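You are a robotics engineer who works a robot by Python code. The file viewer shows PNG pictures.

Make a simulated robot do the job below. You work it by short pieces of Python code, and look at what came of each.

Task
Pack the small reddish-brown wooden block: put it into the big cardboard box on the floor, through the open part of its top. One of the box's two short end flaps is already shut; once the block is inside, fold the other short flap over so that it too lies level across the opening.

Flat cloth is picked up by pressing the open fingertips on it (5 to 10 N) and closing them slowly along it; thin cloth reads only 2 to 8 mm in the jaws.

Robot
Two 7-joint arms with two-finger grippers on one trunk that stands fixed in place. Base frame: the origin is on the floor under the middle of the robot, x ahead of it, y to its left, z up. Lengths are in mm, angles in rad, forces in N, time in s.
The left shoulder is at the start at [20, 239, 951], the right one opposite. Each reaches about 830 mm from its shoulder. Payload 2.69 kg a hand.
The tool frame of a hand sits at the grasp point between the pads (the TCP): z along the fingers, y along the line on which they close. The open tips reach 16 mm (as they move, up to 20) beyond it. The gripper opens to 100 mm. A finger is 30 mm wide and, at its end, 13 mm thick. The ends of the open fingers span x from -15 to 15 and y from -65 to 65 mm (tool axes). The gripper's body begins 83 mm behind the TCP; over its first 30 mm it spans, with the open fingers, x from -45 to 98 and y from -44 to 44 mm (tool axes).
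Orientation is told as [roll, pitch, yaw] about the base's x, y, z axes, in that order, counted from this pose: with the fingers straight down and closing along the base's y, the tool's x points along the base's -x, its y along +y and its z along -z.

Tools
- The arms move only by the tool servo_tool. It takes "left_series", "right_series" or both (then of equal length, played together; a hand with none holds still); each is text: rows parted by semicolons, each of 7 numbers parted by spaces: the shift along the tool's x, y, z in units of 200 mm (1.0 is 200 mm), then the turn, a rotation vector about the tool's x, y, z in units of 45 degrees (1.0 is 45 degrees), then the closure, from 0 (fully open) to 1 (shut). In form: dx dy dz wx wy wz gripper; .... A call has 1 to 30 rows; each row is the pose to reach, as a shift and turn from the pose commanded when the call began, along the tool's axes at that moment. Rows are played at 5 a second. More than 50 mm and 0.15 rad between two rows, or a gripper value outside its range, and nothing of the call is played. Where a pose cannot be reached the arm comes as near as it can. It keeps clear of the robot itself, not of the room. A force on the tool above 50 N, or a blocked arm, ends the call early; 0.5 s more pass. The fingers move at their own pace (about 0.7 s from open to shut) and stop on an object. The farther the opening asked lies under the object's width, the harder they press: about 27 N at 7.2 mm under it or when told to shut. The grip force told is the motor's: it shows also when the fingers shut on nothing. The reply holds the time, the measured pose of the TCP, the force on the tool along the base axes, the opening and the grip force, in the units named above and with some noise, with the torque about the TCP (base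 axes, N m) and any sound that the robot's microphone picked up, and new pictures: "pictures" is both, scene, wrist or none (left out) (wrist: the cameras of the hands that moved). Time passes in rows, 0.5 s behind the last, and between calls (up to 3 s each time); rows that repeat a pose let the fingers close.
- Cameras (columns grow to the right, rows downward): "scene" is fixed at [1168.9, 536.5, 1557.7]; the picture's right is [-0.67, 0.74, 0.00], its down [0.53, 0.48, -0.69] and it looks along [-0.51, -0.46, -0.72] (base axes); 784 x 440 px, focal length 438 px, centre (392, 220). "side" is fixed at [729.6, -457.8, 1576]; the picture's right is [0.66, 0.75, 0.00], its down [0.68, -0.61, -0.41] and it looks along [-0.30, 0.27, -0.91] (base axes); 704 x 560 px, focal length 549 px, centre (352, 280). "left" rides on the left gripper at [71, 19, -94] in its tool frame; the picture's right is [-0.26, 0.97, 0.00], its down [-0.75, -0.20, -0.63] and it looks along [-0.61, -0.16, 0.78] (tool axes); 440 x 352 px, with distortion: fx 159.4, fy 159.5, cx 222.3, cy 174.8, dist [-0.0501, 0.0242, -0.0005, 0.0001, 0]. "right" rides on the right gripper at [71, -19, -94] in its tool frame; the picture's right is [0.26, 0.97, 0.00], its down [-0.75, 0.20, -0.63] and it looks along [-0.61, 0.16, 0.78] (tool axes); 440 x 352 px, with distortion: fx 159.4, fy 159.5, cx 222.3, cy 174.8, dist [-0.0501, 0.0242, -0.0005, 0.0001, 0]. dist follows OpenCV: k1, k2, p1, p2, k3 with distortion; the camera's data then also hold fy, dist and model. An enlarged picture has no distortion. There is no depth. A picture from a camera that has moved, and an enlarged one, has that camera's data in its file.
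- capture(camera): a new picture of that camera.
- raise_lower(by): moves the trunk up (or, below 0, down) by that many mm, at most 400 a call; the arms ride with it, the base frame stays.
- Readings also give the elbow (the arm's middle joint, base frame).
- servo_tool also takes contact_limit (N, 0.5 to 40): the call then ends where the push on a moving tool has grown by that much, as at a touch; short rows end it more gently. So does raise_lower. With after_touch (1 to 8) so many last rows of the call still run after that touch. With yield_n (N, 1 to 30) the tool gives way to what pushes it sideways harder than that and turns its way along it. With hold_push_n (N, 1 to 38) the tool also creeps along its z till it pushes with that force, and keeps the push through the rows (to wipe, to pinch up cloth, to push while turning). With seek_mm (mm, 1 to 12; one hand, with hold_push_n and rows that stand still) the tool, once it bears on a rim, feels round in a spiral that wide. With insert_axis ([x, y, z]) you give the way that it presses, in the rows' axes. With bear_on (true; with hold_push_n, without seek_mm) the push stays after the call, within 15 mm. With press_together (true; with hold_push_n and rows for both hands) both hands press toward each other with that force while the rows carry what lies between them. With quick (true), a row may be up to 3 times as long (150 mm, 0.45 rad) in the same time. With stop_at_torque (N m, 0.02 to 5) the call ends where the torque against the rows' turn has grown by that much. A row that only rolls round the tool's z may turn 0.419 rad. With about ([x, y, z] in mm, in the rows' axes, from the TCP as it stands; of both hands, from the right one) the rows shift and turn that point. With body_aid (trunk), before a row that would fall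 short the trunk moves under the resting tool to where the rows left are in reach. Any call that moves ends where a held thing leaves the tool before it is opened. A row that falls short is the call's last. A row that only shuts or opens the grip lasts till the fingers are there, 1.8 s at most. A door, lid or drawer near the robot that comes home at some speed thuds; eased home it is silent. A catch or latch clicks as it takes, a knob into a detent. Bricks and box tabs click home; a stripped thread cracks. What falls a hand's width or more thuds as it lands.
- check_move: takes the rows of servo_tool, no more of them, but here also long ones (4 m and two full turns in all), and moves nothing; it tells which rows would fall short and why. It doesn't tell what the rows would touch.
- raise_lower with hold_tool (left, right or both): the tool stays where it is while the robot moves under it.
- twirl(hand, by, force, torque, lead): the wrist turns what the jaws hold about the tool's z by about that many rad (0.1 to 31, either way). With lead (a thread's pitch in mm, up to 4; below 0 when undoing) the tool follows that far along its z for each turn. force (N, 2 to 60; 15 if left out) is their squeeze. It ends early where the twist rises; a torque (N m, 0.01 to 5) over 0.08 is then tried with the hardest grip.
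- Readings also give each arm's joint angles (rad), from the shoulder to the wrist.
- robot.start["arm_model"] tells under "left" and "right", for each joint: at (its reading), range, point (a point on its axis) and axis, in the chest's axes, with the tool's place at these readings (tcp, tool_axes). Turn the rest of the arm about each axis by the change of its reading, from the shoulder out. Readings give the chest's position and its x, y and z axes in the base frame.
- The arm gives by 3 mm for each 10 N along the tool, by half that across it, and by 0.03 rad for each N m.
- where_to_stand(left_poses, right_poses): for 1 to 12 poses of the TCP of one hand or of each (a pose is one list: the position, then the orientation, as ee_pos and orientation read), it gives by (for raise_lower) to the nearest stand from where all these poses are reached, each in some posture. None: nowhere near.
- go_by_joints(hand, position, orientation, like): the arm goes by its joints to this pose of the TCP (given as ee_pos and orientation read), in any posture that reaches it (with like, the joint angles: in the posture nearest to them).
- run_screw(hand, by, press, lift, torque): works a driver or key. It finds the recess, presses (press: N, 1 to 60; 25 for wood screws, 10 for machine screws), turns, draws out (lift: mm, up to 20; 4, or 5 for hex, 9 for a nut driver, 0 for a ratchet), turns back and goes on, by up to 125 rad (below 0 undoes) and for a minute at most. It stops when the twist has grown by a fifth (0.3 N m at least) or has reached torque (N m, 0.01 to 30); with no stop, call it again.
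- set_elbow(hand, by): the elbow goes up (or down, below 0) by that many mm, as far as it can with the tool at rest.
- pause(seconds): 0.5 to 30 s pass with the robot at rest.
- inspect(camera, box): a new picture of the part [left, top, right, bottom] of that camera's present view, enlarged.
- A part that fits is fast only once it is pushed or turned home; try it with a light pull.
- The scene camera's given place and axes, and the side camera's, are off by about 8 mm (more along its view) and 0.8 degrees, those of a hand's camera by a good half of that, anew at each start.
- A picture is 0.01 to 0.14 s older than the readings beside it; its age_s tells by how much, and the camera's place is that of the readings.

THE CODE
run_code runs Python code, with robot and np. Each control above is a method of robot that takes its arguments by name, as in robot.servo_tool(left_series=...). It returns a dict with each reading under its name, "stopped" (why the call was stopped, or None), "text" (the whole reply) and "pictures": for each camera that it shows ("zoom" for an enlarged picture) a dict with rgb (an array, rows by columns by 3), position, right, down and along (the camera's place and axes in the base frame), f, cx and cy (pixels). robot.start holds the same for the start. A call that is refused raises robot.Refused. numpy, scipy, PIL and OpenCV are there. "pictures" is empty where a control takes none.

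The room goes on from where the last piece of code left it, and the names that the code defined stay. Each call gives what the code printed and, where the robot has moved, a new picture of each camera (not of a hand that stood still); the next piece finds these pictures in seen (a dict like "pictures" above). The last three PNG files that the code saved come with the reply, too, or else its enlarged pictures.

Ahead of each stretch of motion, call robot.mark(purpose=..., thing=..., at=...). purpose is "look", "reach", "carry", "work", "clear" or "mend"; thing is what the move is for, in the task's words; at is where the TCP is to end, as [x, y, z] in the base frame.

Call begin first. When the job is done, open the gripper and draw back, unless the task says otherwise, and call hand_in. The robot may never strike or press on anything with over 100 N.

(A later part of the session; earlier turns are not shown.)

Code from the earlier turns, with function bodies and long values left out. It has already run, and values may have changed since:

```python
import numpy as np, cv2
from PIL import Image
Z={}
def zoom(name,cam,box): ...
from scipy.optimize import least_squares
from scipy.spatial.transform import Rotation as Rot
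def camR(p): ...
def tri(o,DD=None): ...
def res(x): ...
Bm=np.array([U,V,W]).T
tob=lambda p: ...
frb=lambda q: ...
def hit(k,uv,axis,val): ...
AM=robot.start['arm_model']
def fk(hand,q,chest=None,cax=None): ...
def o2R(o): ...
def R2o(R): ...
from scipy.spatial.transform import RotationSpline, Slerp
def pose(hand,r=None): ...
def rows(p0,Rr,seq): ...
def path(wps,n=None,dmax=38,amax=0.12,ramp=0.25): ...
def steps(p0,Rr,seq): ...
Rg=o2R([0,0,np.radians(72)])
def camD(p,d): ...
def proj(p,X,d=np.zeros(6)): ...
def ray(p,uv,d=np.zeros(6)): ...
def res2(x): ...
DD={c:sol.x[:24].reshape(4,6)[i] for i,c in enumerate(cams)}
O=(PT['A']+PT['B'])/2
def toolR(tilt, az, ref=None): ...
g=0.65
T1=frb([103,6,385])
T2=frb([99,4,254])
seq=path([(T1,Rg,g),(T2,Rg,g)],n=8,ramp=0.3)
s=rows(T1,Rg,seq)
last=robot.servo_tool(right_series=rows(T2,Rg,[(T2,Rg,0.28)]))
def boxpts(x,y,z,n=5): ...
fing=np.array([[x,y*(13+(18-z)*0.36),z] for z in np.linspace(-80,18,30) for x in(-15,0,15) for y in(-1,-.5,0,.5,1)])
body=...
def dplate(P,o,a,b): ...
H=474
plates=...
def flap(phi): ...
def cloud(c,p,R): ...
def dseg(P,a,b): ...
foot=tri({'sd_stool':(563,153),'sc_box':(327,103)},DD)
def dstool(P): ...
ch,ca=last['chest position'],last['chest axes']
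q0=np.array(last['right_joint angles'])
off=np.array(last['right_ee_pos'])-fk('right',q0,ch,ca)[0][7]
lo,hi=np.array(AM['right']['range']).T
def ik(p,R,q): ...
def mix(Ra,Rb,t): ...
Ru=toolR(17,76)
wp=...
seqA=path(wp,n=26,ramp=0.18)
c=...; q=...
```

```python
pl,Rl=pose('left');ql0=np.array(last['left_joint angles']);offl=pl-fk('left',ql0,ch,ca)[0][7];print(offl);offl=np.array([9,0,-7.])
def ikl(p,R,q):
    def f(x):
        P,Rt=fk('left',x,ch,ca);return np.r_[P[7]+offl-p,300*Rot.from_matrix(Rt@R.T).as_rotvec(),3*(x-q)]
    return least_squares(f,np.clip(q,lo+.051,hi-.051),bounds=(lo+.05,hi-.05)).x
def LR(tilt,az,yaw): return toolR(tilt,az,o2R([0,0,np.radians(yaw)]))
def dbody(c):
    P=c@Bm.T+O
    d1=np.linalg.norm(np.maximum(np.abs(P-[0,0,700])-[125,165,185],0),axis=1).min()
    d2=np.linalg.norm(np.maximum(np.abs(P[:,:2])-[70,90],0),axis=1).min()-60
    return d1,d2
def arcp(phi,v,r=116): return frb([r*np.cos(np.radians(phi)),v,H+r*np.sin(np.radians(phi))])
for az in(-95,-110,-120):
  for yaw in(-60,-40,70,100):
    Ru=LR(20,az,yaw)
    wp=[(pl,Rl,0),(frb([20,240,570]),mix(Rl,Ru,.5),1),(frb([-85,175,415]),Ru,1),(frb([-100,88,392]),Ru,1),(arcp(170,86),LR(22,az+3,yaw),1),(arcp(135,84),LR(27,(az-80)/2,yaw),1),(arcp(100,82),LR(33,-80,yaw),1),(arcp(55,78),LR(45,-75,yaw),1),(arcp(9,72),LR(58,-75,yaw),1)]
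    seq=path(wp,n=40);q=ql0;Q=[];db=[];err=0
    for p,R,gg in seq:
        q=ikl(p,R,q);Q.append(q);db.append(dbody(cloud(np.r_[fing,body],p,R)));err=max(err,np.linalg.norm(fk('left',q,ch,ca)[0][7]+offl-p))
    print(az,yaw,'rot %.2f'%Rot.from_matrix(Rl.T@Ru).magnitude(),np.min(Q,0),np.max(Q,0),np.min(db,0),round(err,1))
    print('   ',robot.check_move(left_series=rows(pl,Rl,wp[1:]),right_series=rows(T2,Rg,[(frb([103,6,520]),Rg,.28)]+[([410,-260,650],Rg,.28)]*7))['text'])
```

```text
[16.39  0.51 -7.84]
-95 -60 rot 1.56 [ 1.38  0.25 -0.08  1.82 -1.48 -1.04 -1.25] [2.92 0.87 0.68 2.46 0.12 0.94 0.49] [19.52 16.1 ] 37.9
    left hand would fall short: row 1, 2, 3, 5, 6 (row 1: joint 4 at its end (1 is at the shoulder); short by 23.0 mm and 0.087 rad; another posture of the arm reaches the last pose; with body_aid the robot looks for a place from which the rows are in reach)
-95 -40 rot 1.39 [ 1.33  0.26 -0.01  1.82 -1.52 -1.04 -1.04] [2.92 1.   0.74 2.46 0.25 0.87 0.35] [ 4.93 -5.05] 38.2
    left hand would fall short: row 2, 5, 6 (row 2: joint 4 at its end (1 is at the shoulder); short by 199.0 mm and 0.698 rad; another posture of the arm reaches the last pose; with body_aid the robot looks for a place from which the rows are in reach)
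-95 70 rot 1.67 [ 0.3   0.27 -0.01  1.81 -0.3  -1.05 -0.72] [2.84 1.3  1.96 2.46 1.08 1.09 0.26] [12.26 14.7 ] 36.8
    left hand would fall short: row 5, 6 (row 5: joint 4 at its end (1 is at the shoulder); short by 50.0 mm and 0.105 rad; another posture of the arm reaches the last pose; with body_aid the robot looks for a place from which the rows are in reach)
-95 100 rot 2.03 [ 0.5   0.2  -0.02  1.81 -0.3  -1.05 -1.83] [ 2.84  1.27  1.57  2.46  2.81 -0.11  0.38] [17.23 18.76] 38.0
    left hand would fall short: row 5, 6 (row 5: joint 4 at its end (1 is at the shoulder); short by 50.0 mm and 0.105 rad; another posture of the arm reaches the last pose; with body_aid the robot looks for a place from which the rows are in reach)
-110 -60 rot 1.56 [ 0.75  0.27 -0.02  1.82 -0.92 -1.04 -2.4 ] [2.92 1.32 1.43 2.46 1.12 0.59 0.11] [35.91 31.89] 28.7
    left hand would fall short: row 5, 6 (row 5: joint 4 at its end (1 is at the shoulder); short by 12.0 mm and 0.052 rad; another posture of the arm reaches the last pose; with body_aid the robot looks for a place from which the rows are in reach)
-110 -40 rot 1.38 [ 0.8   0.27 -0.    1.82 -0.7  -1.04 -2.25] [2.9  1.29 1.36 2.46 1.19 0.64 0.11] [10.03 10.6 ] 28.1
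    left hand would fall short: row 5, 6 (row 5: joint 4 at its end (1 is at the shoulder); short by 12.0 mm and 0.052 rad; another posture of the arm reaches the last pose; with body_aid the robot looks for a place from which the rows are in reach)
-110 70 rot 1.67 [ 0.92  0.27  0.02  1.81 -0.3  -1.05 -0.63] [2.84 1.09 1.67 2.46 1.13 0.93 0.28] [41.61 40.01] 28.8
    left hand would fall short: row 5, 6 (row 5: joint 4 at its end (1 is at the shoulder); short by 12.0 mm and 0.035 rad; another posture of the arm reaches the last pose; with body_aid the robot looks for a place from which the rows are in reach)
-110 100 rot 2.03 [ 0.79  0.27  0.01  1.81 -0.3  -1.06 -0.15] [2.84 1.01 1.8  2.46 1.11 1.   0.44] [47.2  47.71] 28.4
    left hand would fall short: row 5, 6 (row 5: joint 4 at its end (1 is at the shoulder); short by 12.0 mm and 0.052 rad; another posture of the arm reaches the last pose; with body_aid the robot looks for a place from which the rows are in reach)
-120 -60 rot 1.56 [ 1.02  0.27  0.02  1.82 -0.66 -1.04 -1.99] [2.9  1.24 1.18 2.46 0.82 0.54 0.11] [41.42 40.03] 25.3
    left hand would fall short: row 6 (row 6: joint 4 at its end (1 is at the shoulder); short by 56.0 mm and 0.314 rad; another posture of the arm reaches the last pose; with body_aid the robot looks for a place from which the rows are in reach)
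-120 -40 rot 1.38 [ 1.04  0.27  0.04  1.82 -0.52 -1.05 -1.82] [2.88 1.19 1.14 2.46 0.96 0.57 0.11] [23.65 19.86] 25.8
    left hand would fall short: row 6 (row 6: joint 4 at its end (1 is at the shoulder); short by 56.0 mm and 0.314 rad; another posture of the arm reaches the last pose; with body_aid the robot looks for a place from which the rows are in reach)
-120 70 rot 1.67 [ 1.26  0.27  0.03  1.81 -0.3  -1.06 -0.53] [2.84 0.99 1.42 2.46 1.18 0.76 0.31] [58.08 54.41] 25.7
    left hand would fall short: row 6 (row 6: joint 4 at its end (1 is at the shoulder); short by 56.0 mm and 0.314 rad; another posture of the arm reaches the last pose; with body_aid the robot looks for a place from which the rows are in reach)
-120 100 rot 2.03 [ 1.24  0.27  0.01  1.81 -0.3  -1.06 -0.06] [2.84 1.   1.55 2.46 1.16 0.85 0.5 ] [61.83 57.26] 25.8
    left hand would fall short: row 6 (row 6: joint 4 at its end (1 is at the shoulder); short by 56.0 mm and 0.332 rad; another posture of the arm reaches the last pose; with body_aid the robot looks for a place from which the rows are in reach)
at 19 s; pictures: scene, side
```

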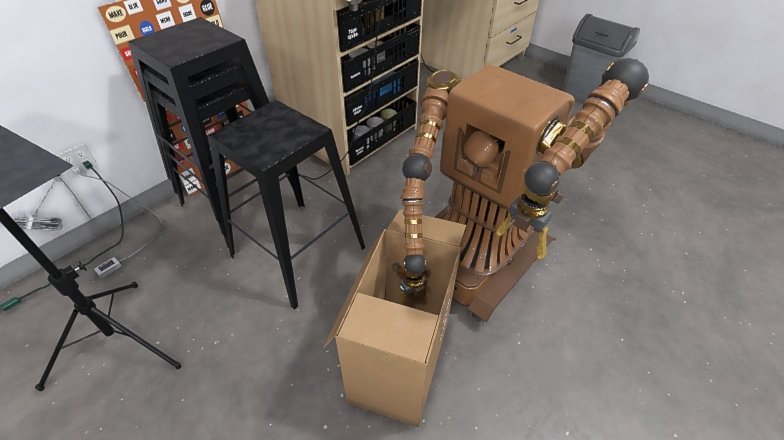

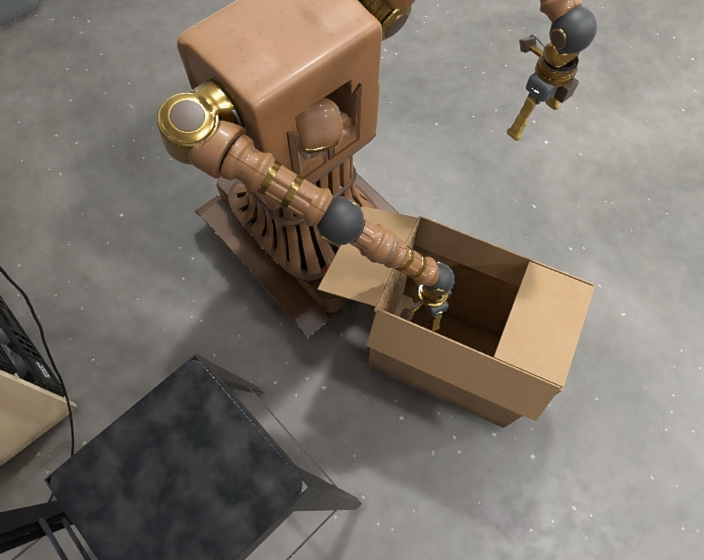

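```python
ch=np.array(last['chest position'])+[2.6,0,150]
def flapang(c,start):
    # flap angle after being pushed by the points c (box frame)
    m=(np.abs(c[:,1])<122)&(np.hypot(c[:,0],c[:,2]-H)<152)
    if not m.any(): return start,None
    a=np.degrees(np.arctan2(c[m,2]-H,c[m,0]));a=np.where(a<-80,a+360,a);i=a.argmin()
    return min(start,a[i]-1),(round(np.hypot(c[m][i,0],c[m][i,2]-H)),round(c[m][i,1]))
def report(seq,q,phi=197.7):
    for p,R,gg in seq:
        q=ikl(p,R,q);cf=cloud(fing,p,R);cb=cloud(body,p,R);c=np.r_[cf,cb];phi,ct=flapang(cf,phi)
        print(tob(p).round(),'phi %.0f'%phi,ct,'box %.0f fing-flap %.0f body-flap %.0f'%(min(dplate(c,*x) for x in plates),dplate(cf,*flap(phi)),dplate(cb,*flap(phi))),np.round(dbody(c)),q)
    return q,phi
yw=-65
Ru=LR(18,-106,yw);pl2=pl+[0,0,150]
wpA=[(pl2,Rl,0),(frb([30,240,640]),mix(Rl,Ru,.5),1),(frb([-65,195,445]),mix(Rl,Ru,.92),1),(frb([-86,165,398]),Ru,1)]
wpB=[wpA[-1],(frb([-102,100,392]),Ru,1),(arcp(206,86),Ru,1),(arcp(185,85),LR(19,-104,yw),1),(arcp(160,85),LR(21,-99,yw),1),(arcp(135,84),LR(25,-91,yw),1),(arcp(110,83),LR(30,-83,yw),1),(arcp(85,81),LR(36,-77,yw),1),(arcp(60,78),LR(43,-75,yw),1),(arcp(35,75),LR(51,-75,yw),1),(arcp(12,72),LR(58,-75,yw),1)]
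sA=path(wpA,n=20,ramp=.2);sB=path(wpB,n=30,ramp=.15)
print(steps(pl2,Rl,sA),steps(wpB[0][0],Ru,sB))
q,phi=report(sA,ql0);print();report(sB,q)
```

```text
(20, np.float64(34.29471236285066), 0.1046356453914486) (30, np.float64(22.55742144814971), 0.06065198856759921)
[149. 281. 872.] phi 198 None box 404 fing-flap 430 body-flap 505 [222. 236.] [ 2.85  0.28  0.04  1.84 -0.31 -1.03  0.11]
[143. 279. 860.] phi 198 None box 392 fing-flap 416 body-flap 492 [211. 229.] [ 2.86  0.3   0.04  1.9  -0.32 -0.96  0.09]
[132. 276. 840.] phi 198 None box 373 fing-flap 395 body-flap 473 [195. 219.] [ 2.87  0.34  0.04  1.99 -0.34 -0.85  0.07]
[118. 272. 813.] phi 198 None box 347 fing-flap 365 body-flap 447 [179. 207.] [ 2.87  0.4   0.03  2.1  -0.37 -0.7   0.04]
[103. 267. 783.] phi 198 None box 319 fing-flap 333 body-flap 418 [165. 195.] [ 2.85  0.46  0.01  2.2  -0.41 -0.54 -0.  ]
[ 87. 262. 753.] phi 198 None box 291 fing-flap 301 body-flap 390 [153. 184.] [ 2.8   0.53 -0.    2.28 -0.47 -0.38 -0.05]
[ 72. 256. 724.] phi 198 None box 262 fing-flap 270 body-flap 363 [142. 174.] [ 2.73  0.59 -0.02  2.35 -0.54 -0.23 -0.11]
[ 57. 251. 694.] phi 198 None box 233 fing-flap 239 body-flap 336 [133. 165.] [ 2.63  0.66 -0.03  2.39 -0.61 -0.08 -0.19]
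[ 42. 245. 665.] phi 198 None box 205 fing-flap 210 body-flap 308 [124. 157.] [ 2.5   0.74 -0.02  2.41 -0.69  0.05 -0.27]
[ 28. 239. 635.] phi 198 None box 177 fing-flap 181 body-flap 282 [117. 150.] [ 2.35  0.82  0.01  2.4  -0.79  0.15 -0.35]
[ 12. 234. 605.] phi 198 None box 150 fing-flap 154 body-flap 255 [110. 142.] [ 2.16  0.92  0.09  2.36 -0.91  0.2  -0.42]
[ -3. 229. 575.] phi 198 None box 124 fing-flap 129 body-flap 230 [101. 131.] [ 1.93  1.03  0.24  2.3  -1.11  0.21 -0.43]
[-18. 223. 545.] phi 198 None box 100 fing-flap 104 body-flap 205 [ 89. 120.] [ 1.72  1.    0.32  2.21 -1.46  0.32 -0.21]
[-33. 217. 515.] phi 198 None box 79 fing-flap 85 body-flap 181 [ 79. 110.] [ 1.55  0.91  0.34  2.1  -1.64  0.48 -0.13]
[-47. 210. 485.] phi 198 None box 68 fing-flap 68 body-flap 159 [ 69. 101.] [ 1.4   0.82  0.38  1.97 -1.75  0.62 -0.09]
[-60. 200. 457.] phi 198 None box 68 fing-flap 55 body-flap 139 [65. 92.] [ 1.26  0.72  0.41  1.82 -1.84  0.75 -0.06]
[-71. 188. 431.] phi 198 None box 69 fing-flap 45 body-flap 122 [67. 82.] [ 1.15  0.64  0.44  1.69 -1.89  0.84 -0.04]
[-79. 176. 414.] phi 198 None box 70 fing-flap 39 body-flap 110 [68. 74.] [ 1.08  0.57  0.47  1.58 -1.91  0.89 -0.03]
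[-84. 168. 403.] phi 198 None box 69 fing-flap 38 body-flap 101 [70. 68.] [ 1.04  0.53  0.48  1.52 -1.92  0.92 -0.02]
[-86. 165. 398.] phi 198 None box 69 fing-flap 39 body-flap 98 [72. 66.] [ 1.02  0.51  0.49  1.49 -1.93  0.93 -0.01]

[-87. 161. 397.] phi 198 None box 67 fing-flap 37 body-flap 94 [72. 64.] [ 1.01  0.51  0.49  1.48 -1.92  0.92 -0.01]
[-90. 151. 396.] phi 198 None box 64 fing-flap 33 body-flap 84 [71. 60.] [ 1.01  0.49  0.51  1.48 -1.91  0.91 -0.02]
[-93. 138. 394.] phi 198 (126, 121) box 59 fing-flap 29 body-flap 71 [72. 54.] [ 1.    0.46  0.53  1.47 -1.89  0.89 -0.03]
[-97. 122. 392.] phi 198 (128, 122) box 48 fing-flap 22 body-flap 55 [75. 50.] [ 0.99  0.43  0.55  1.46 -1.87  0.87 -0.03]
[-101.  106.  392.] phi 198 (130, 120) box 35 fing-flap 16 body-flap 40 [78. 49.] [ 0.98  0.41  0.57  1.45 -1.84  0.84 -0.04]
[-103.   95.  396.] phi 198 (129, 122) box 26 fing-flap 7 body-flap 32 [78. 48.] [ 0.99  0.39  0.58  1.46 -1.82  0.82 -0.05]
[-104.   87.  417.] phi 190 (124, 120) box 21 fing-flap 2 body-flap 24 [72. 48.] [ 1.04  0.42  0.6   1.56 -1.79  0.78 -0.1 ]
[-107.   85.  436.] phi 180 (126, 121) box 24 fing-flap 2 body-flap 17 [63. 45.] [ 1.07  0.45  0.62  1.65 -1.73  0.73 -0.19]
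[-114.   85.  454.] phi 172 (135, 121) box 37 fing-flap 2 body-flap 23 [49. 38.] [ 1.09  0.49  0.64  1.76 -1.66  0.69 -0.3 ]
[-115.   85.  473.] phi 162 (69, 120) box 47 fing-flap 1 body-flap 29 [39. 36.] [ 1.12  0.53  0.66  1.85 -1.57  0.66 -0.43]
[-113.   85.  493.] phi 146 (78, 121) box 55 fing-flap 1 body-flap 30 [35. 35.] [ 1.16  0.57  0.67  1.94 -1.45  0.64 -0.57]
[-109.   85.  512.] phi 134 (89, 122) box 63 fing-flap 2 body-flap 28 [36. 35.] [ 1.2   0.59  0.67  2.02 -1.33  0.65 -0.7 ]
[-103.   85.  528.] phi 126 (101, 119) box 74 fing-flap 0 body-flap 27 [38. 37.] [ 1.26  0.6   0.65  2.1  -1.19  0.68 -0.85]
[-93.  84. 544.] phi 117 (113, 119) box 86 fing-flap 1 body-flap 26 [43. 42.] [ 1.33  0.6   0.63  2.17 -1.06  0.72 -0.96]
[-81.  84. 557.] phi 110 (123, 120) box 92 fing-flap 1 body-flap 24 [51. 49.] [ 1.39  0.6   0.61  2.22 -0.95  0.76 -1.04]
[-67.  84. 569.] phi 103 (134, 119) box 91 fing-flap 1 body-flap 26 [58. 59.] [ 1.46  0.59  0.59  2.26 -0.84  0.79 -1.11]
[-51.  83. 579.] phi 96 (145, 121) box 91 fing-flap 3 body-flap 31 [62. 70.] [ 1.53  0.57  0.57  2.29 -0.75  0.81 -1.16]
[-34.  83. 584.] phi 90 (152, 120) box 91 fing-flap 3 body-flap 33 [70. 84.] [ 1.59  0.56  0.56  2.29 -0.67  0.82 -1.19]
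[-15.  82. 588.] phi 84 (123, 120) box 92 fing-flap 2 body-flap 36 [ 82. 100.] [ 1.66  0.54  0.54  2.28 -0.59  0.8  -1.2 ]
[  4.  81. 589.] phi 76 (131, 120) box 91 fing-flap 2 body-flap 40 [ 96. 115.] [ 1.71  0.52  0.53  2.26 -0.51  0.77 -1.21]
[ 23.  80. 588.] phi 66 (102, 77) box 90 fing-flap 2 body-flap 46 [113. 130.] [ 1.76  0.5   0.51  2.23 -0.45  0.72 -1.2 ]
[ 42.  79. 582.] phi 55 (105, 77) box 89 fing-flap 2 body-flap 50 [131. 148.] [ 1.79  0.47  0.5   2.17 -0.41  0.65 -1.19]
[ 59.  78. 574.] phi 45 (110, 77) box 90 fing-flap 2 body-flap 57 [149. 165.] [ 1.81  0.44  0.49  2.11 -0.37  0.58 -1.18]
[ 75.  77. 563.] phi 36 (114, 77) box 81 fing-flap 2 body-flap 63 [167. 184.] [ 1.81  0.41  0.48  2.04 -0.33  0.5  -1.17]
[ 89.  76. 549.] phi 26 (118, 77) box 71 fing-flap 2 body-flap 70 [184. 201.] [ 1.81  0.37  0.46  1.96 -0.3   0.43 -1.16]
[ 99.  74. 534.] phi 17 (122, 77) box 61 fing-flap 2 body-flap 76 [197. 215.] [ 1.79  0.32  0.45  1.88 -0.27  0.36 -1.15]
[106.  73. 520.] phi 10 (125, 77) box 53 fing-flap 2 body-flap 77 [207. 224.] [ 1.77  0.28  0.43  1.82 -0.25  0.32 -1.14]
[111.  73. 509.] phi 5 (101, 75) box 47 fing-flap 2 body-flap 75 [214. 230.] [ 1.75  0.25  0.42  1.77 -0.23  0.29 -1.13]
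[113.  72. 501.] phi 0 (103, 75) box 44 fing-flap 2 body-flap 73 [218. 232.] [ 1.74  0.23  0.41  1.74 -0.22  0.27 -1.13]
[113.  72. 498.] phi -1 (103, 75) box 43 fing-flap 2 body-flap 72 [219. 234.] [ 1.73  0.22  0.41  1.73 -0.22  0.26 -1.13]
at 19 s; pictures: none, as the robot has not moved
```

```python
PARK=np.array([400,-255,700.])
robot.mark(purpose='clear',thing='small reddish-brown wooden block',at=list(PARK))
last=robot.raise_lower(by=150);print(last['text'])
ch,ca=last['chest position'],last['chest axes']
pl,_=pose('left');pr,_=pose('right');print(tob(pr))
Rl=o2R([0,0,0])
L0=frb([-106,96,388])
wpA=[(pl,Rl,0),(frb([35,240,640]),mix(Rl,Ru,.5),.8),(frb([-60,195,445]),mix(Rl,Ru,.92),1),(frb([-88,155,393]),Ru,1),(L0,Ru,1)]
sA=path(wpA,n=22,ramp=.22)
sR=path([(pr,Rg,.28),(frb([102,2,520]),Rg,.28),(frb([80,-50,610]),Rg,.1),(PARK,Rg,0)],n=17,ramp=.22);sR+=[sR[-1]]*5
r_=121
wpB=[wpA[-1],(arcp(206,90,r_),Ru,1),(arcp(185,89,r_),LR(19,-104,yw),1),(arcp(160,89,r_),LR(21,-99,yw),1),(arcp(135,87,r_),LR(25,-91,yw),1),(arcp(110,84,119),LR(30,-83,yw),1),(arcp(85,81,118),LR(36,-77,yw),1),(arcp(60,78,118),LR(43,-75,yw),1),(arcp(35,75,118),LR(51,-75,yw),1),(arcp(11,72,118),LR(58,-75,yw),1)]
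print(steps(pl,Rl,sA),steps(pr,Rg,sR))
print(robot.check_move(left_series=rows(pl,Rl,sA),right_series=rows(pr,Rg,sR))['text'])
tt=sA[1::2]+wpB[1:]
print(robot.check_move(left_series=rows(pl,Rl,tt),right_series=rows(pr,Rg,(sR[1::2]+[sR[-1]]*20)[:len(tt)]))['text'])
print([round(min(dplate(cloud(np.r_[fing,body],p,R),*x) for x in plates)) for p,R,_ in sR])
```

```text
time: 21.5
left_ee_pos: [418.2, 301.0, 878.0]
left_orientation: [0.0, 0.002, 0.001]
left_wrist_force: [-0.1, 0.4, -0.5]
left_ft_torque: [-0.02, 0.0, -0.03]
left_finger_gap: 100.1
left_grasp_force: 0.1
left_joint angles: [2.88, 0.267, 0.026, 1.861, -0.311, -1.025, 0.117]
left_elbow: [124.7, 322.9, 1216.2]
right_ee_pos: [479.5, 22.4, 402.4]
right_orientation: [0.004, 0.001, 1.252]
right_wrist_force: [0.2, 0.4, 0.0]
right_ft_torque: [-0.02, 0.0, 0.01]
right_finger_gap: 71.5
right_grasp_force: 0.0
right_joint angles: [1.299, -0.333, 0.419, 0.675, -0.768, -0.75, -0.44]
right_elbow: [303.6, -123.4, 817.7]
trunk travel left (down, up): [-150.0, 540.0]
chest position: [16.1, 0.1, 924.4]
chest axes: [[0.9999, 0.0, -0.0173], [0.0, 1.0, 0.0], [0.0173, 0.0, 0.9999]]
[ 98.33   2.16 402.4 ]
(22, np.float64(38.07958482621081), 0.10996860053388555) (22, np.float64(38.4703028049378), 0.0)
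every row is in reach
every row is in reach
[32, 44, 67, 77, 87, 99, 116, 131, 141, 154, 169, 184, 196, 211, 223, 232, 236, 236, 236, 236, 236, 236]
at 22 s; pictures: scene, right, left, side
```

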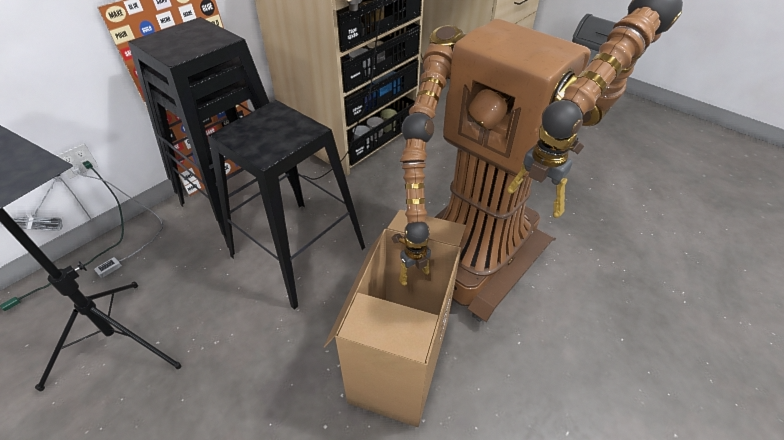

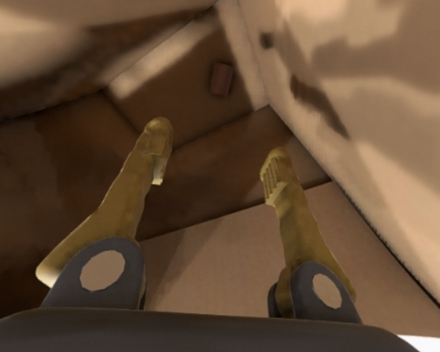

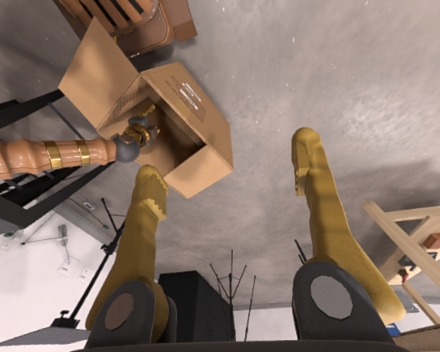

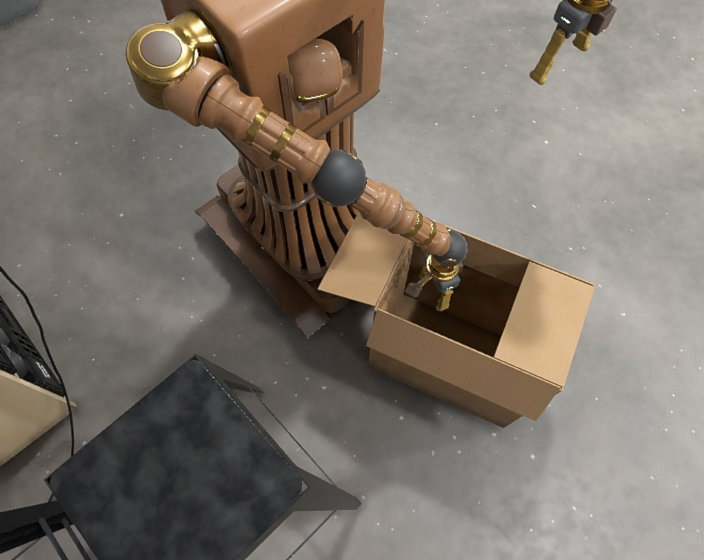

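```python
robot.mark(purpose='reach',thing='open short flap of the cardboard box',at=list(L0))
last=robot.servo_tool(left_series=rows(pl,Rl,sA),right_series=rows(pr,Rg,sR));print(last['text'])
print(tob(last['left_ee_pos']),R2o(Ru))
def zoom(name,cam,box):
    p=robot.inspect(camera=cam,box=box)['pictures']['zoom'];Z[name]=p;Image.fromarray(p['rgb']).save(name+'.png')
zoom('sd_b4','side',[290,110,615,440]);zoom('sc_b4','scene',[330,170,570,330])
```

```text
time: 26.9
left_ee_pos: [253.9, 27.8, 388.8]
left_orientation: [-0.74, -1.137, -0.65]
left_wrist_force: [-0.3, 0.5, -0.2]
left_ft_torque: [-0.01, -0.02, -0.01]
left_finger_gap: 0.0
left_grasp_force: 24.5
left_joint angles: [0.901, 0.445, 0.712, 1.422, -1.95, 0.75, -0.03]
left_elbow: [241.2, 359.5, 717.9]
right_ee_pos: [400.4, -254.2, 700.6]
right_orientation: [0.004, 0.003, 1.257]
right_wrist_force: [-0.9, -0.9, 0.6]
right_ft_torque: [0.02, 0.03, -0.01]
right_finger_gap: 99.8
right_grasp_force: 0.0
right_joint angles: [2.485, 0.408, 0.239, 2.08, -0.887, -0.621, -0.536]
right_elbow: [226.7, -361.5, 1142.0]
left joints allow a turn about the tool's z of: [3.491, -2.967]
right joints allow a turn about the tool's z of: [4.189, -2.618]
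trunk travel left (down, up): [-150.0, 540.0]
chest position: [15.5, 0.2, 922.4]
chest axes: [[0.9999, -0.0002, -0.0172], [0.0002, 1.0, 0.0], [0.0172, 0.0, 0.9999]]
[-106.49   96.9   388.8 ] [-0.75 -1.14 -0.64]
at 27 s; pictures: scene, right, left, side, sd_b4.png, sc_b4.png
```

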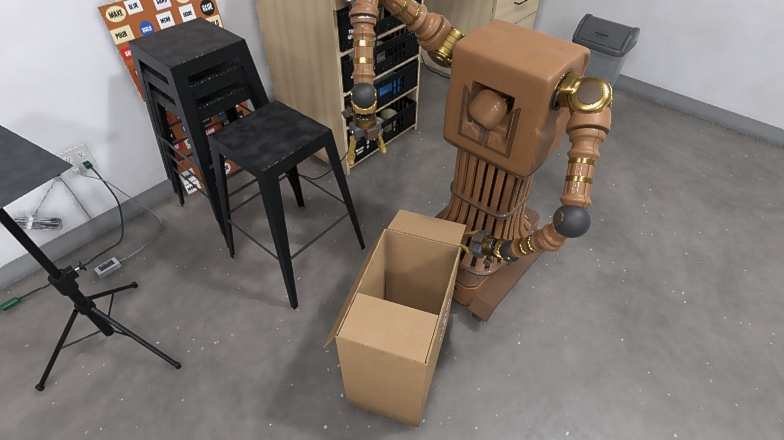

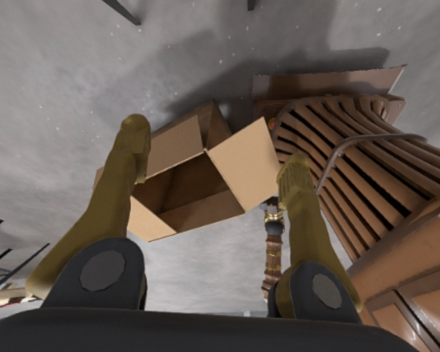

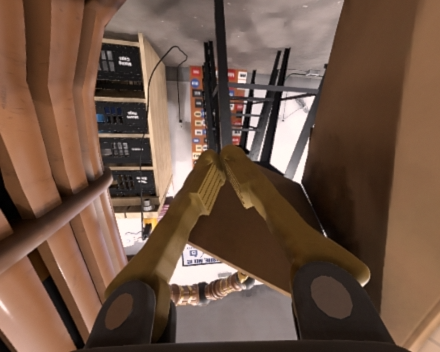

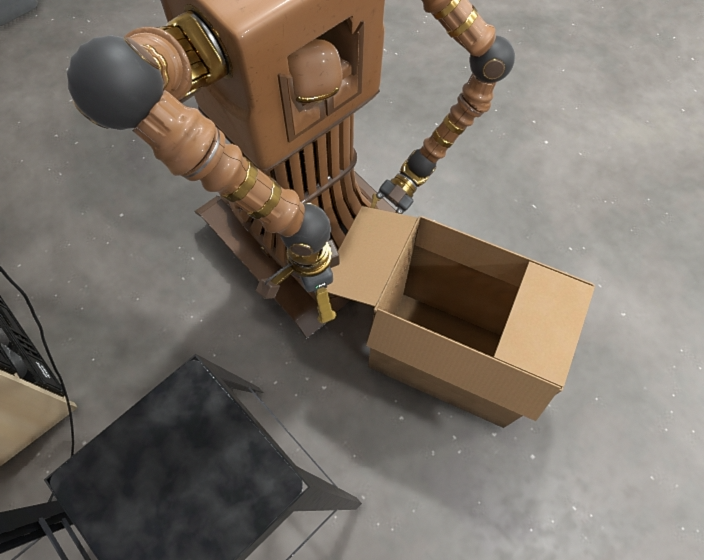

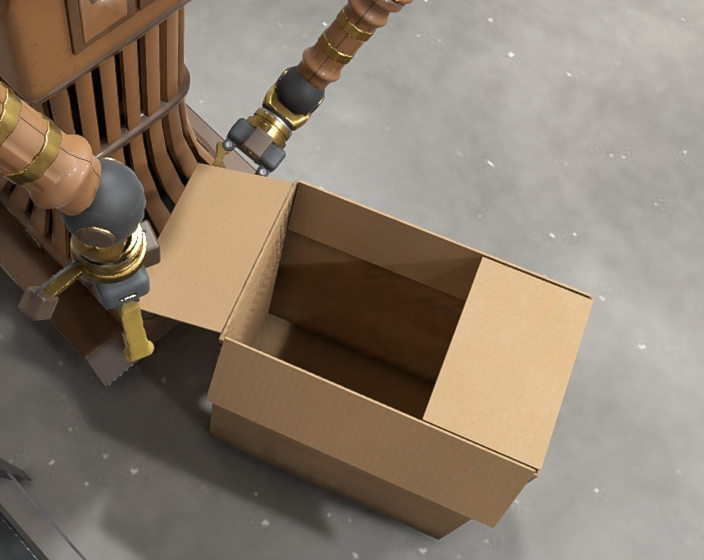

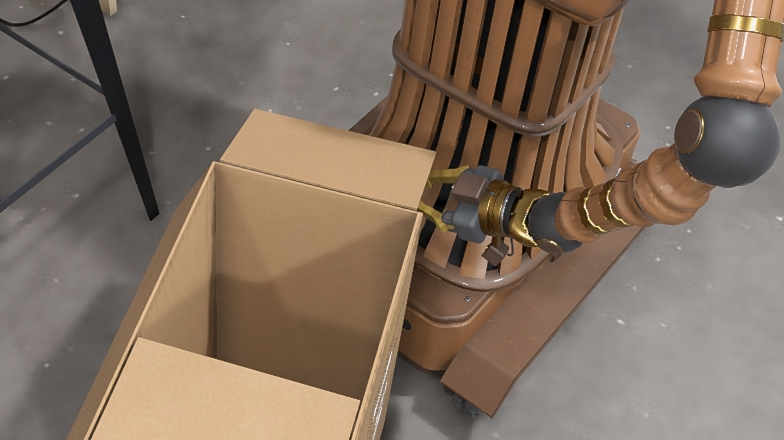

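```python
robot.mark(purpose='work',thing='open short flap of the cardboard box',at=list(wpB[-1][0]))
sB1=path(wpB[:6],n=15,ramp=.2)
s=rows(L0,Ru,sB1);print(steps(L0,Ru,sB1))
c=robot.check_move(left_series=s)['text'];print(c)
if 'every row' in c:
    last=robot.servo_tool(left_series=s);print(last['text'])
    print(tob(last['left_ee_pos']))
    zoom('sd_b5','side',[290,110,615,440]);zoom('sc_b5','scene',[330,170,570,330])
```

```text
(15, np.float64(19.812388296327907), 0.0609214821086488)
every row is in reach
time: 30.3
left_ee_pos: [318.2, 41.8, 586.0]
left_orientation: [0.161, -1.036, -1.227]
left_wrist_force: [-0.8, 0.8, 0.1]
left_ft_torque: [-0.01, 0.02, 0.02]
left_finger_gap: 0.0
left_grasp_force: 24.1
left_joint angles: [1.407, 0.724, 0.761, 2.307, -0.593, 0.714, -1.456]
left_elbow: [269.1, 438.2, 863.8]
right_ee_pos: [400.4, -254.2, 700.7]
right_orientation: [0.004, 0.003, 1.257]
right_wrist_force: [0.2, -0.3, -0.3]
right_ft_torque: [-0.01, 0.02, -0.04]
right_finger_gap: 99.8
right_grasp_force: 0.0
right_joint angles: [2.482, 0.408, 0.237, 2.08, -0.888, -0.618, -0.534]
right_elbow: [225.3, -359.7, 1141.2]
left joints allow a turn about the tool's z of: [2.618, -6.283]
trunk travel left (down, up): [-150.0, 540.0]
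chest position: [15.9, -1.0, 924.1]
chest axes: [[0.9999, -0.0002, -0.0172], [0.0002, 1.0, 0.0], [0.0172, 0.0, 0.9999]]
[-41.93  84.15 586.  ]
at 30 s; pictures: scene, left, side, sd_b5.png, sc_b5.png
```

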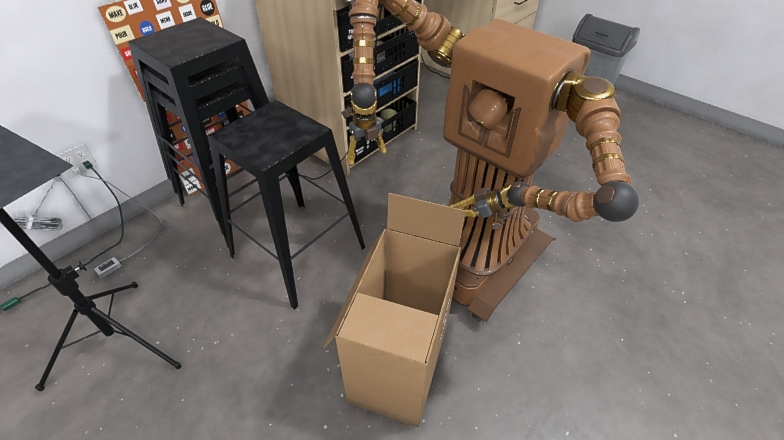

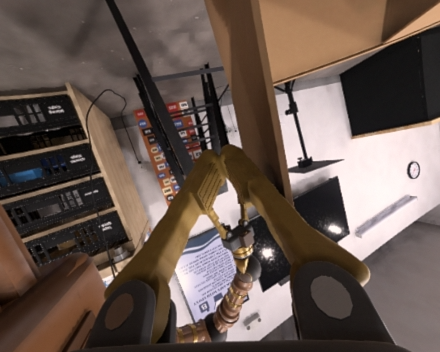

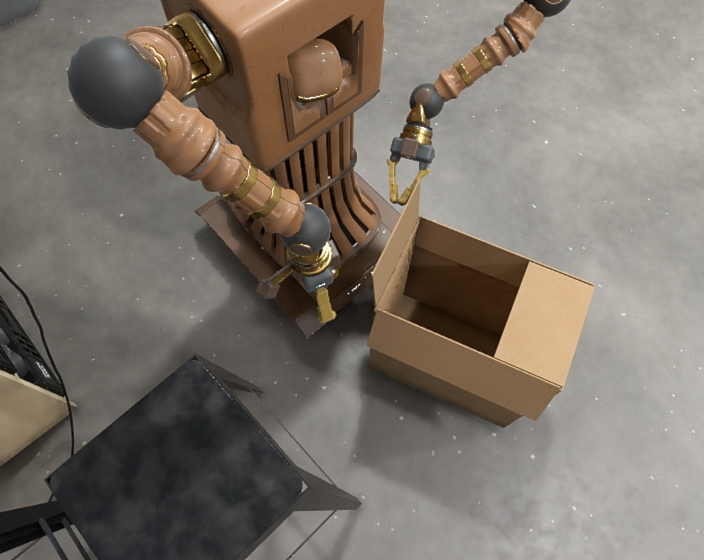

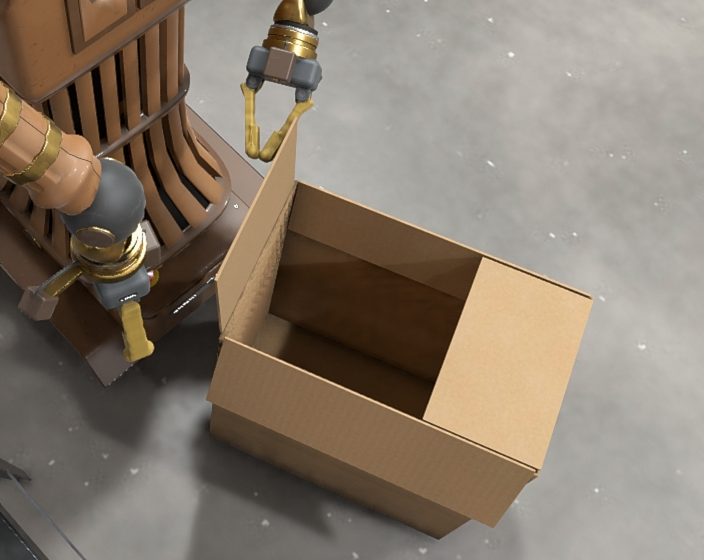

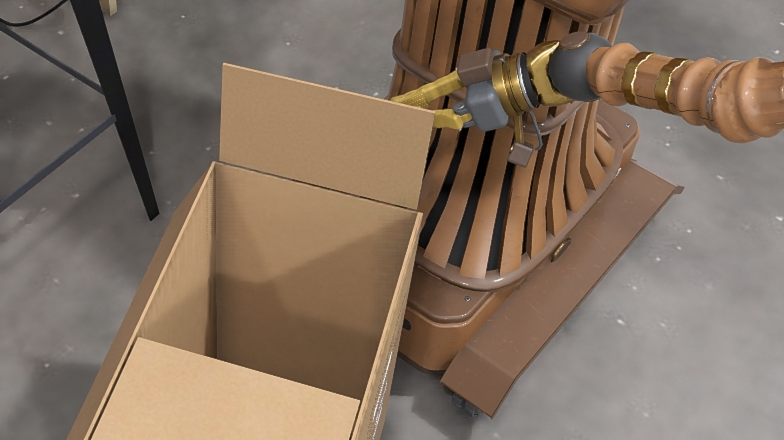

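```python
robot.mark(purpose='work',thing='open short flap of the cardboard box',at=list(wpB[-1][0]))
sB2=path(wpB[5:],n=15,ramp=.28)
s=rows(wpB[5][0],wpB[5][1],sB2);print(steps(wpB[5][0],wpB[5][1],sB2))
c=robot.check_move(left_series=s)['text'];print(c)
if 'every row' in c:
    last=robot.servo_tool(left_series=s);print(last['text'])
    print(tob(last['left_ee_pos']))
    zoom('sd_b6','side',[350,190,615,410]);zoom('sc_b6','scene',[315,215,485,370]);zoom('r_b6','right',[110,110,280,250])
```

```text
(15, np.float64(18.623156332697775), 0.049390085600144025)
every row is in reach
time: 33.7
left_ee_pos: [466.6, 92.8, 496.7]
left_orientation: [0.143, -0.547, -1.178]
left_wrist_force: [-0.1, -0.6, -0.5]
left_ft_torque: [0.01, 0.0, 0.01]
left_finger_gap: 0.0
left_grasp_force: 24.4
left_joint angles: [1.689, 0.3, 0.494, 1.733, -0.003, 0.269, -1.438]
left_elbow: [334.4, 321.6, 937.1]
right_ee_pos: [400.4, -254.1, 700.7]
right_orientation: [0.004, 0.003, 1.257]
right_wrist_force: [-0.5, 1.4, -0.2]
right_ft_torque: [0.01, -0.02, -0.02]
right_finger_gap: 99.8
right_grasp_force: 0.1
right_joint angles: [2.485, 0.408, 0.237, 2.082, -0.887, -0.621, -0.534]
right_elbow: [221.5, -361.3, 1142.0]
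left joints allow a turn about the tool's z of: [2.967, -6.283]
trunk travel left (down, up): [-150.0, 540.0]
chest position: [16.3, -0.3, 922.7]
chest axes: [[0.9998, -0.0001, -0.0174], [0.0001, 1.0, -0.0001], [0.0174, 0.0001, 0.9998]]
heard: thud
[114.51  71.88 496.7 ]
at 34 s; pictures: scene, left, side, sd_b6.png, sc_b6.png, r_b6.png
```

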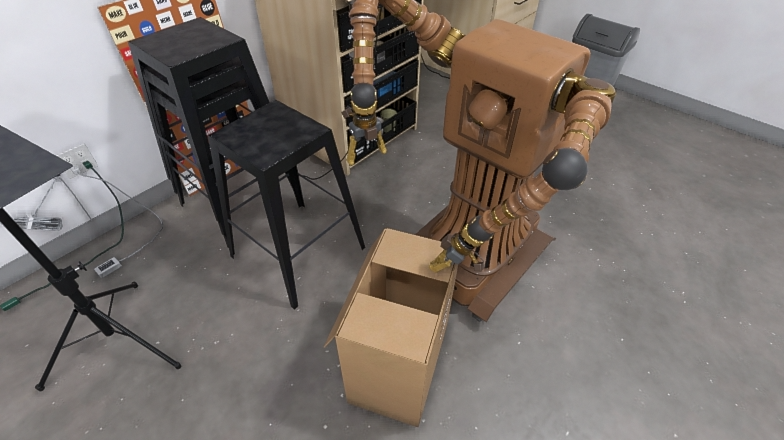

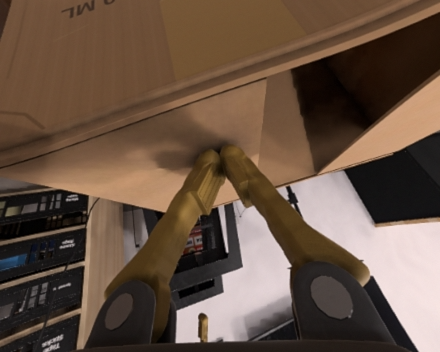

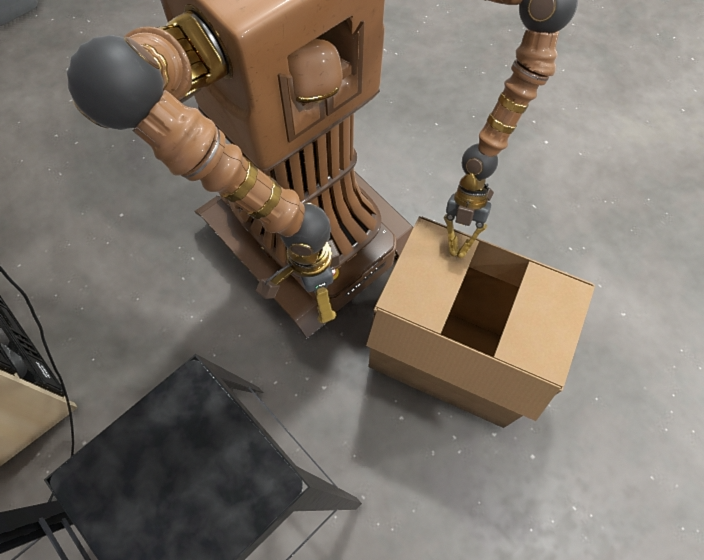

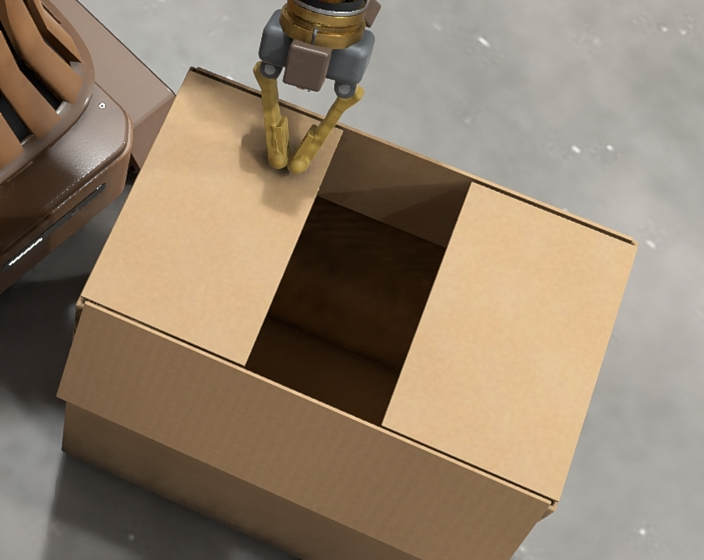

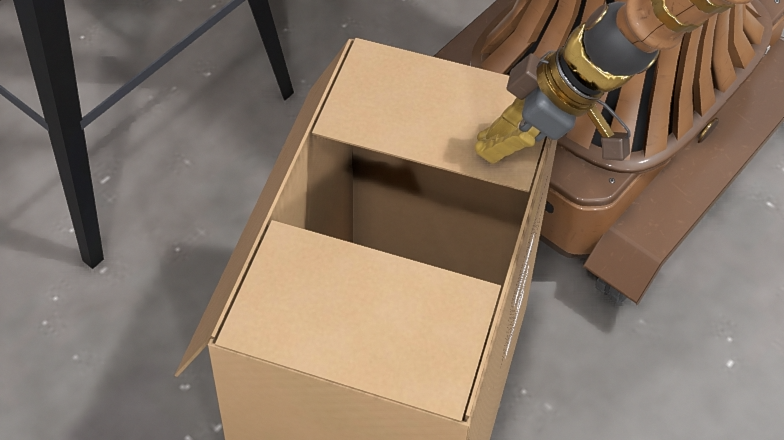

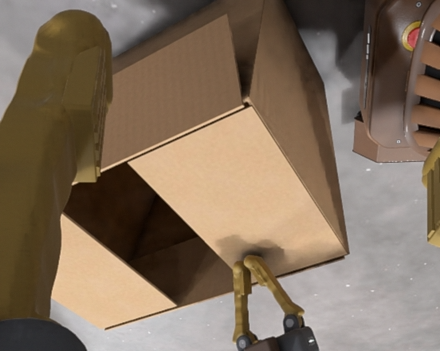

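```python
print('E',tob(tri({'sd_b6':(246,365),'sc_b6':(312,133),'r_b6':(127,162)},DD)))
print('F',tob(tri({'sd_b6':(343,129),'sc_b6':(529,191)},DD)))
print('G',tob(tri({'sd_b6':(383,424),'sc_b6':(272,221)},DD)))
print('H',tob(tri({'sd_b6':(471,182),'sc_b6':(501,286)},DD)))
print('hinge',tob(tri({'sd_b6':(82,297),'sc_b6':(355,39)},DD)))
```

```text
E [ 148.36 -121.34  476.73]
F [146.12 123.64 476.86]
G [ 267.99 -119.69  475.16]
H [266.01 123.44 474.35]
hinge [  -0.68 -121.68  474.86]
at 34 s; pictures: none, as the robot has not moved
```

```python
p0,R0_,_=wpB[-1]
LE=frb([105,215,660])
robot.mark(purpose='clear',thing='folded short flap of the cardboard box',at=list(LE))
sC=path([(p0,R0_,1),(frb([114,88,540]),R0_,.95),(LE,LR(72,-75,yw),0)],n=10,ramp=.3)
s=rows(p0,R0_,sC);print(steps(p0,R0_,sC))
c=robot.check_move(left_series=s)['text'];print(c)
if 'every row' in c:
    last=robot.servo_tool(left_series=s);print(last['text'])
    zoom('sd_b7','side',[350,190,615,410]);zoom('sc_b7','scene',[315,215,485,370]);zoom('r_b7','right',[110,110,280,250])
```

```text
(10, np.float64(31.43078095622386), 0.04238710491052269)
every row is in reach
time: 36.1
left_ee_pos: [399.4, 220.5, 660.9]
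left_orientation: [0.076, -0.309, -1.146]
left_wrist_force: [0.1, 0.0, -0.3]
left_ft_torque: [-0.01, -0.01, 0.0]
left_finger_gap: 99.9
left_grasp_force: 0.1
left_joint angles: [2.424, 0.311, 0.072, 2.211, 0.07, -0.03, -1.381]
left_elbow: [245.4, 335.6, 1135.2]
right_ee_pos: [400.3, -254.2, 700.6]
right_orientation: [0.004, 0.003, 1.257]
right_wrist_force: [-1.2, 0.4, 0.3]
right_ft_torque: [-0.01, 0.02, 0.0]
right_finger_gap: 99.8
right_grasp_force: 0.0
right_joint angles: [2.484, 0.408, 0.237, 2.08, -0.887, -0.621, -0.534]
right_elbow: [221.5, -361.3, 1142.0]
left joints allow a turn about the tool's z of: [2.967, -5.585]
trunk travel left (down, up): [-150.0, 540.0]
chest position: [16.2, -0.4, 922.7]
chest axes: [[0.9999, -0.0001, -0.0172], [0.0001, 1.0, 0.0001], [0.0172, -0.0001, 0.9999]]
at 36 s; pictures: scene, left, side, sd_b7.png, sc_b7.png, r_b7.png
```

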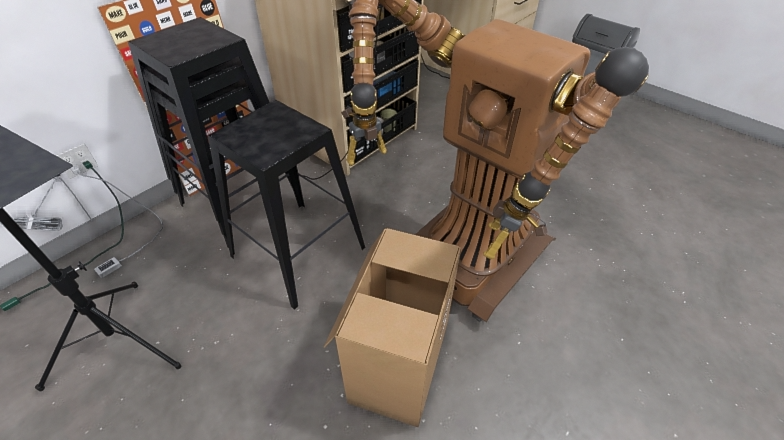

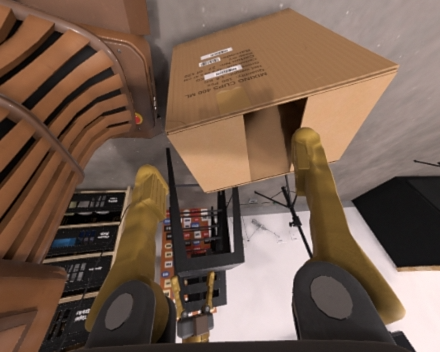

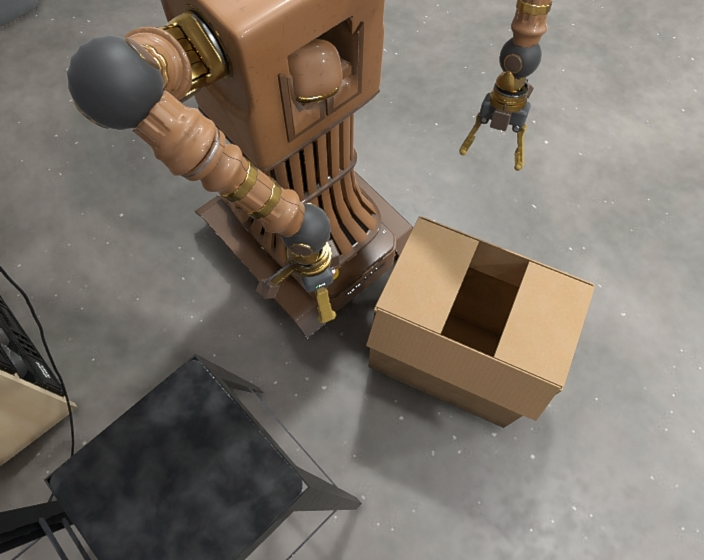

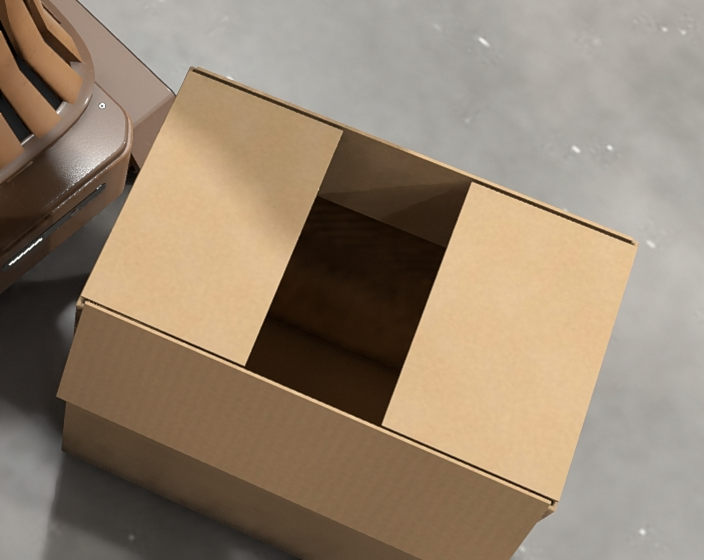

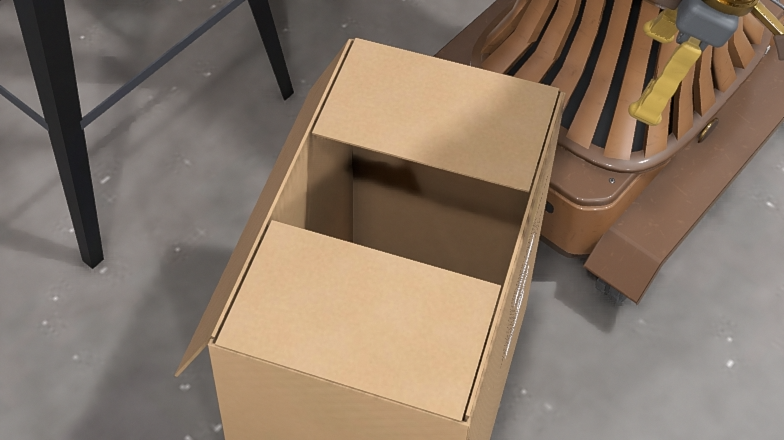

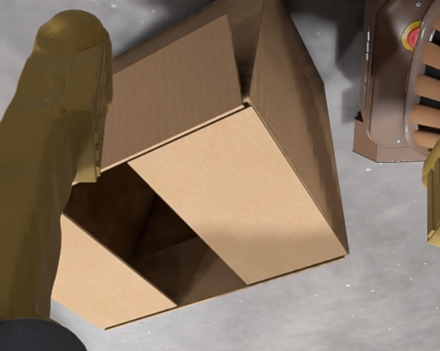

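Request:
hand_in()

```text
Handed in.
```

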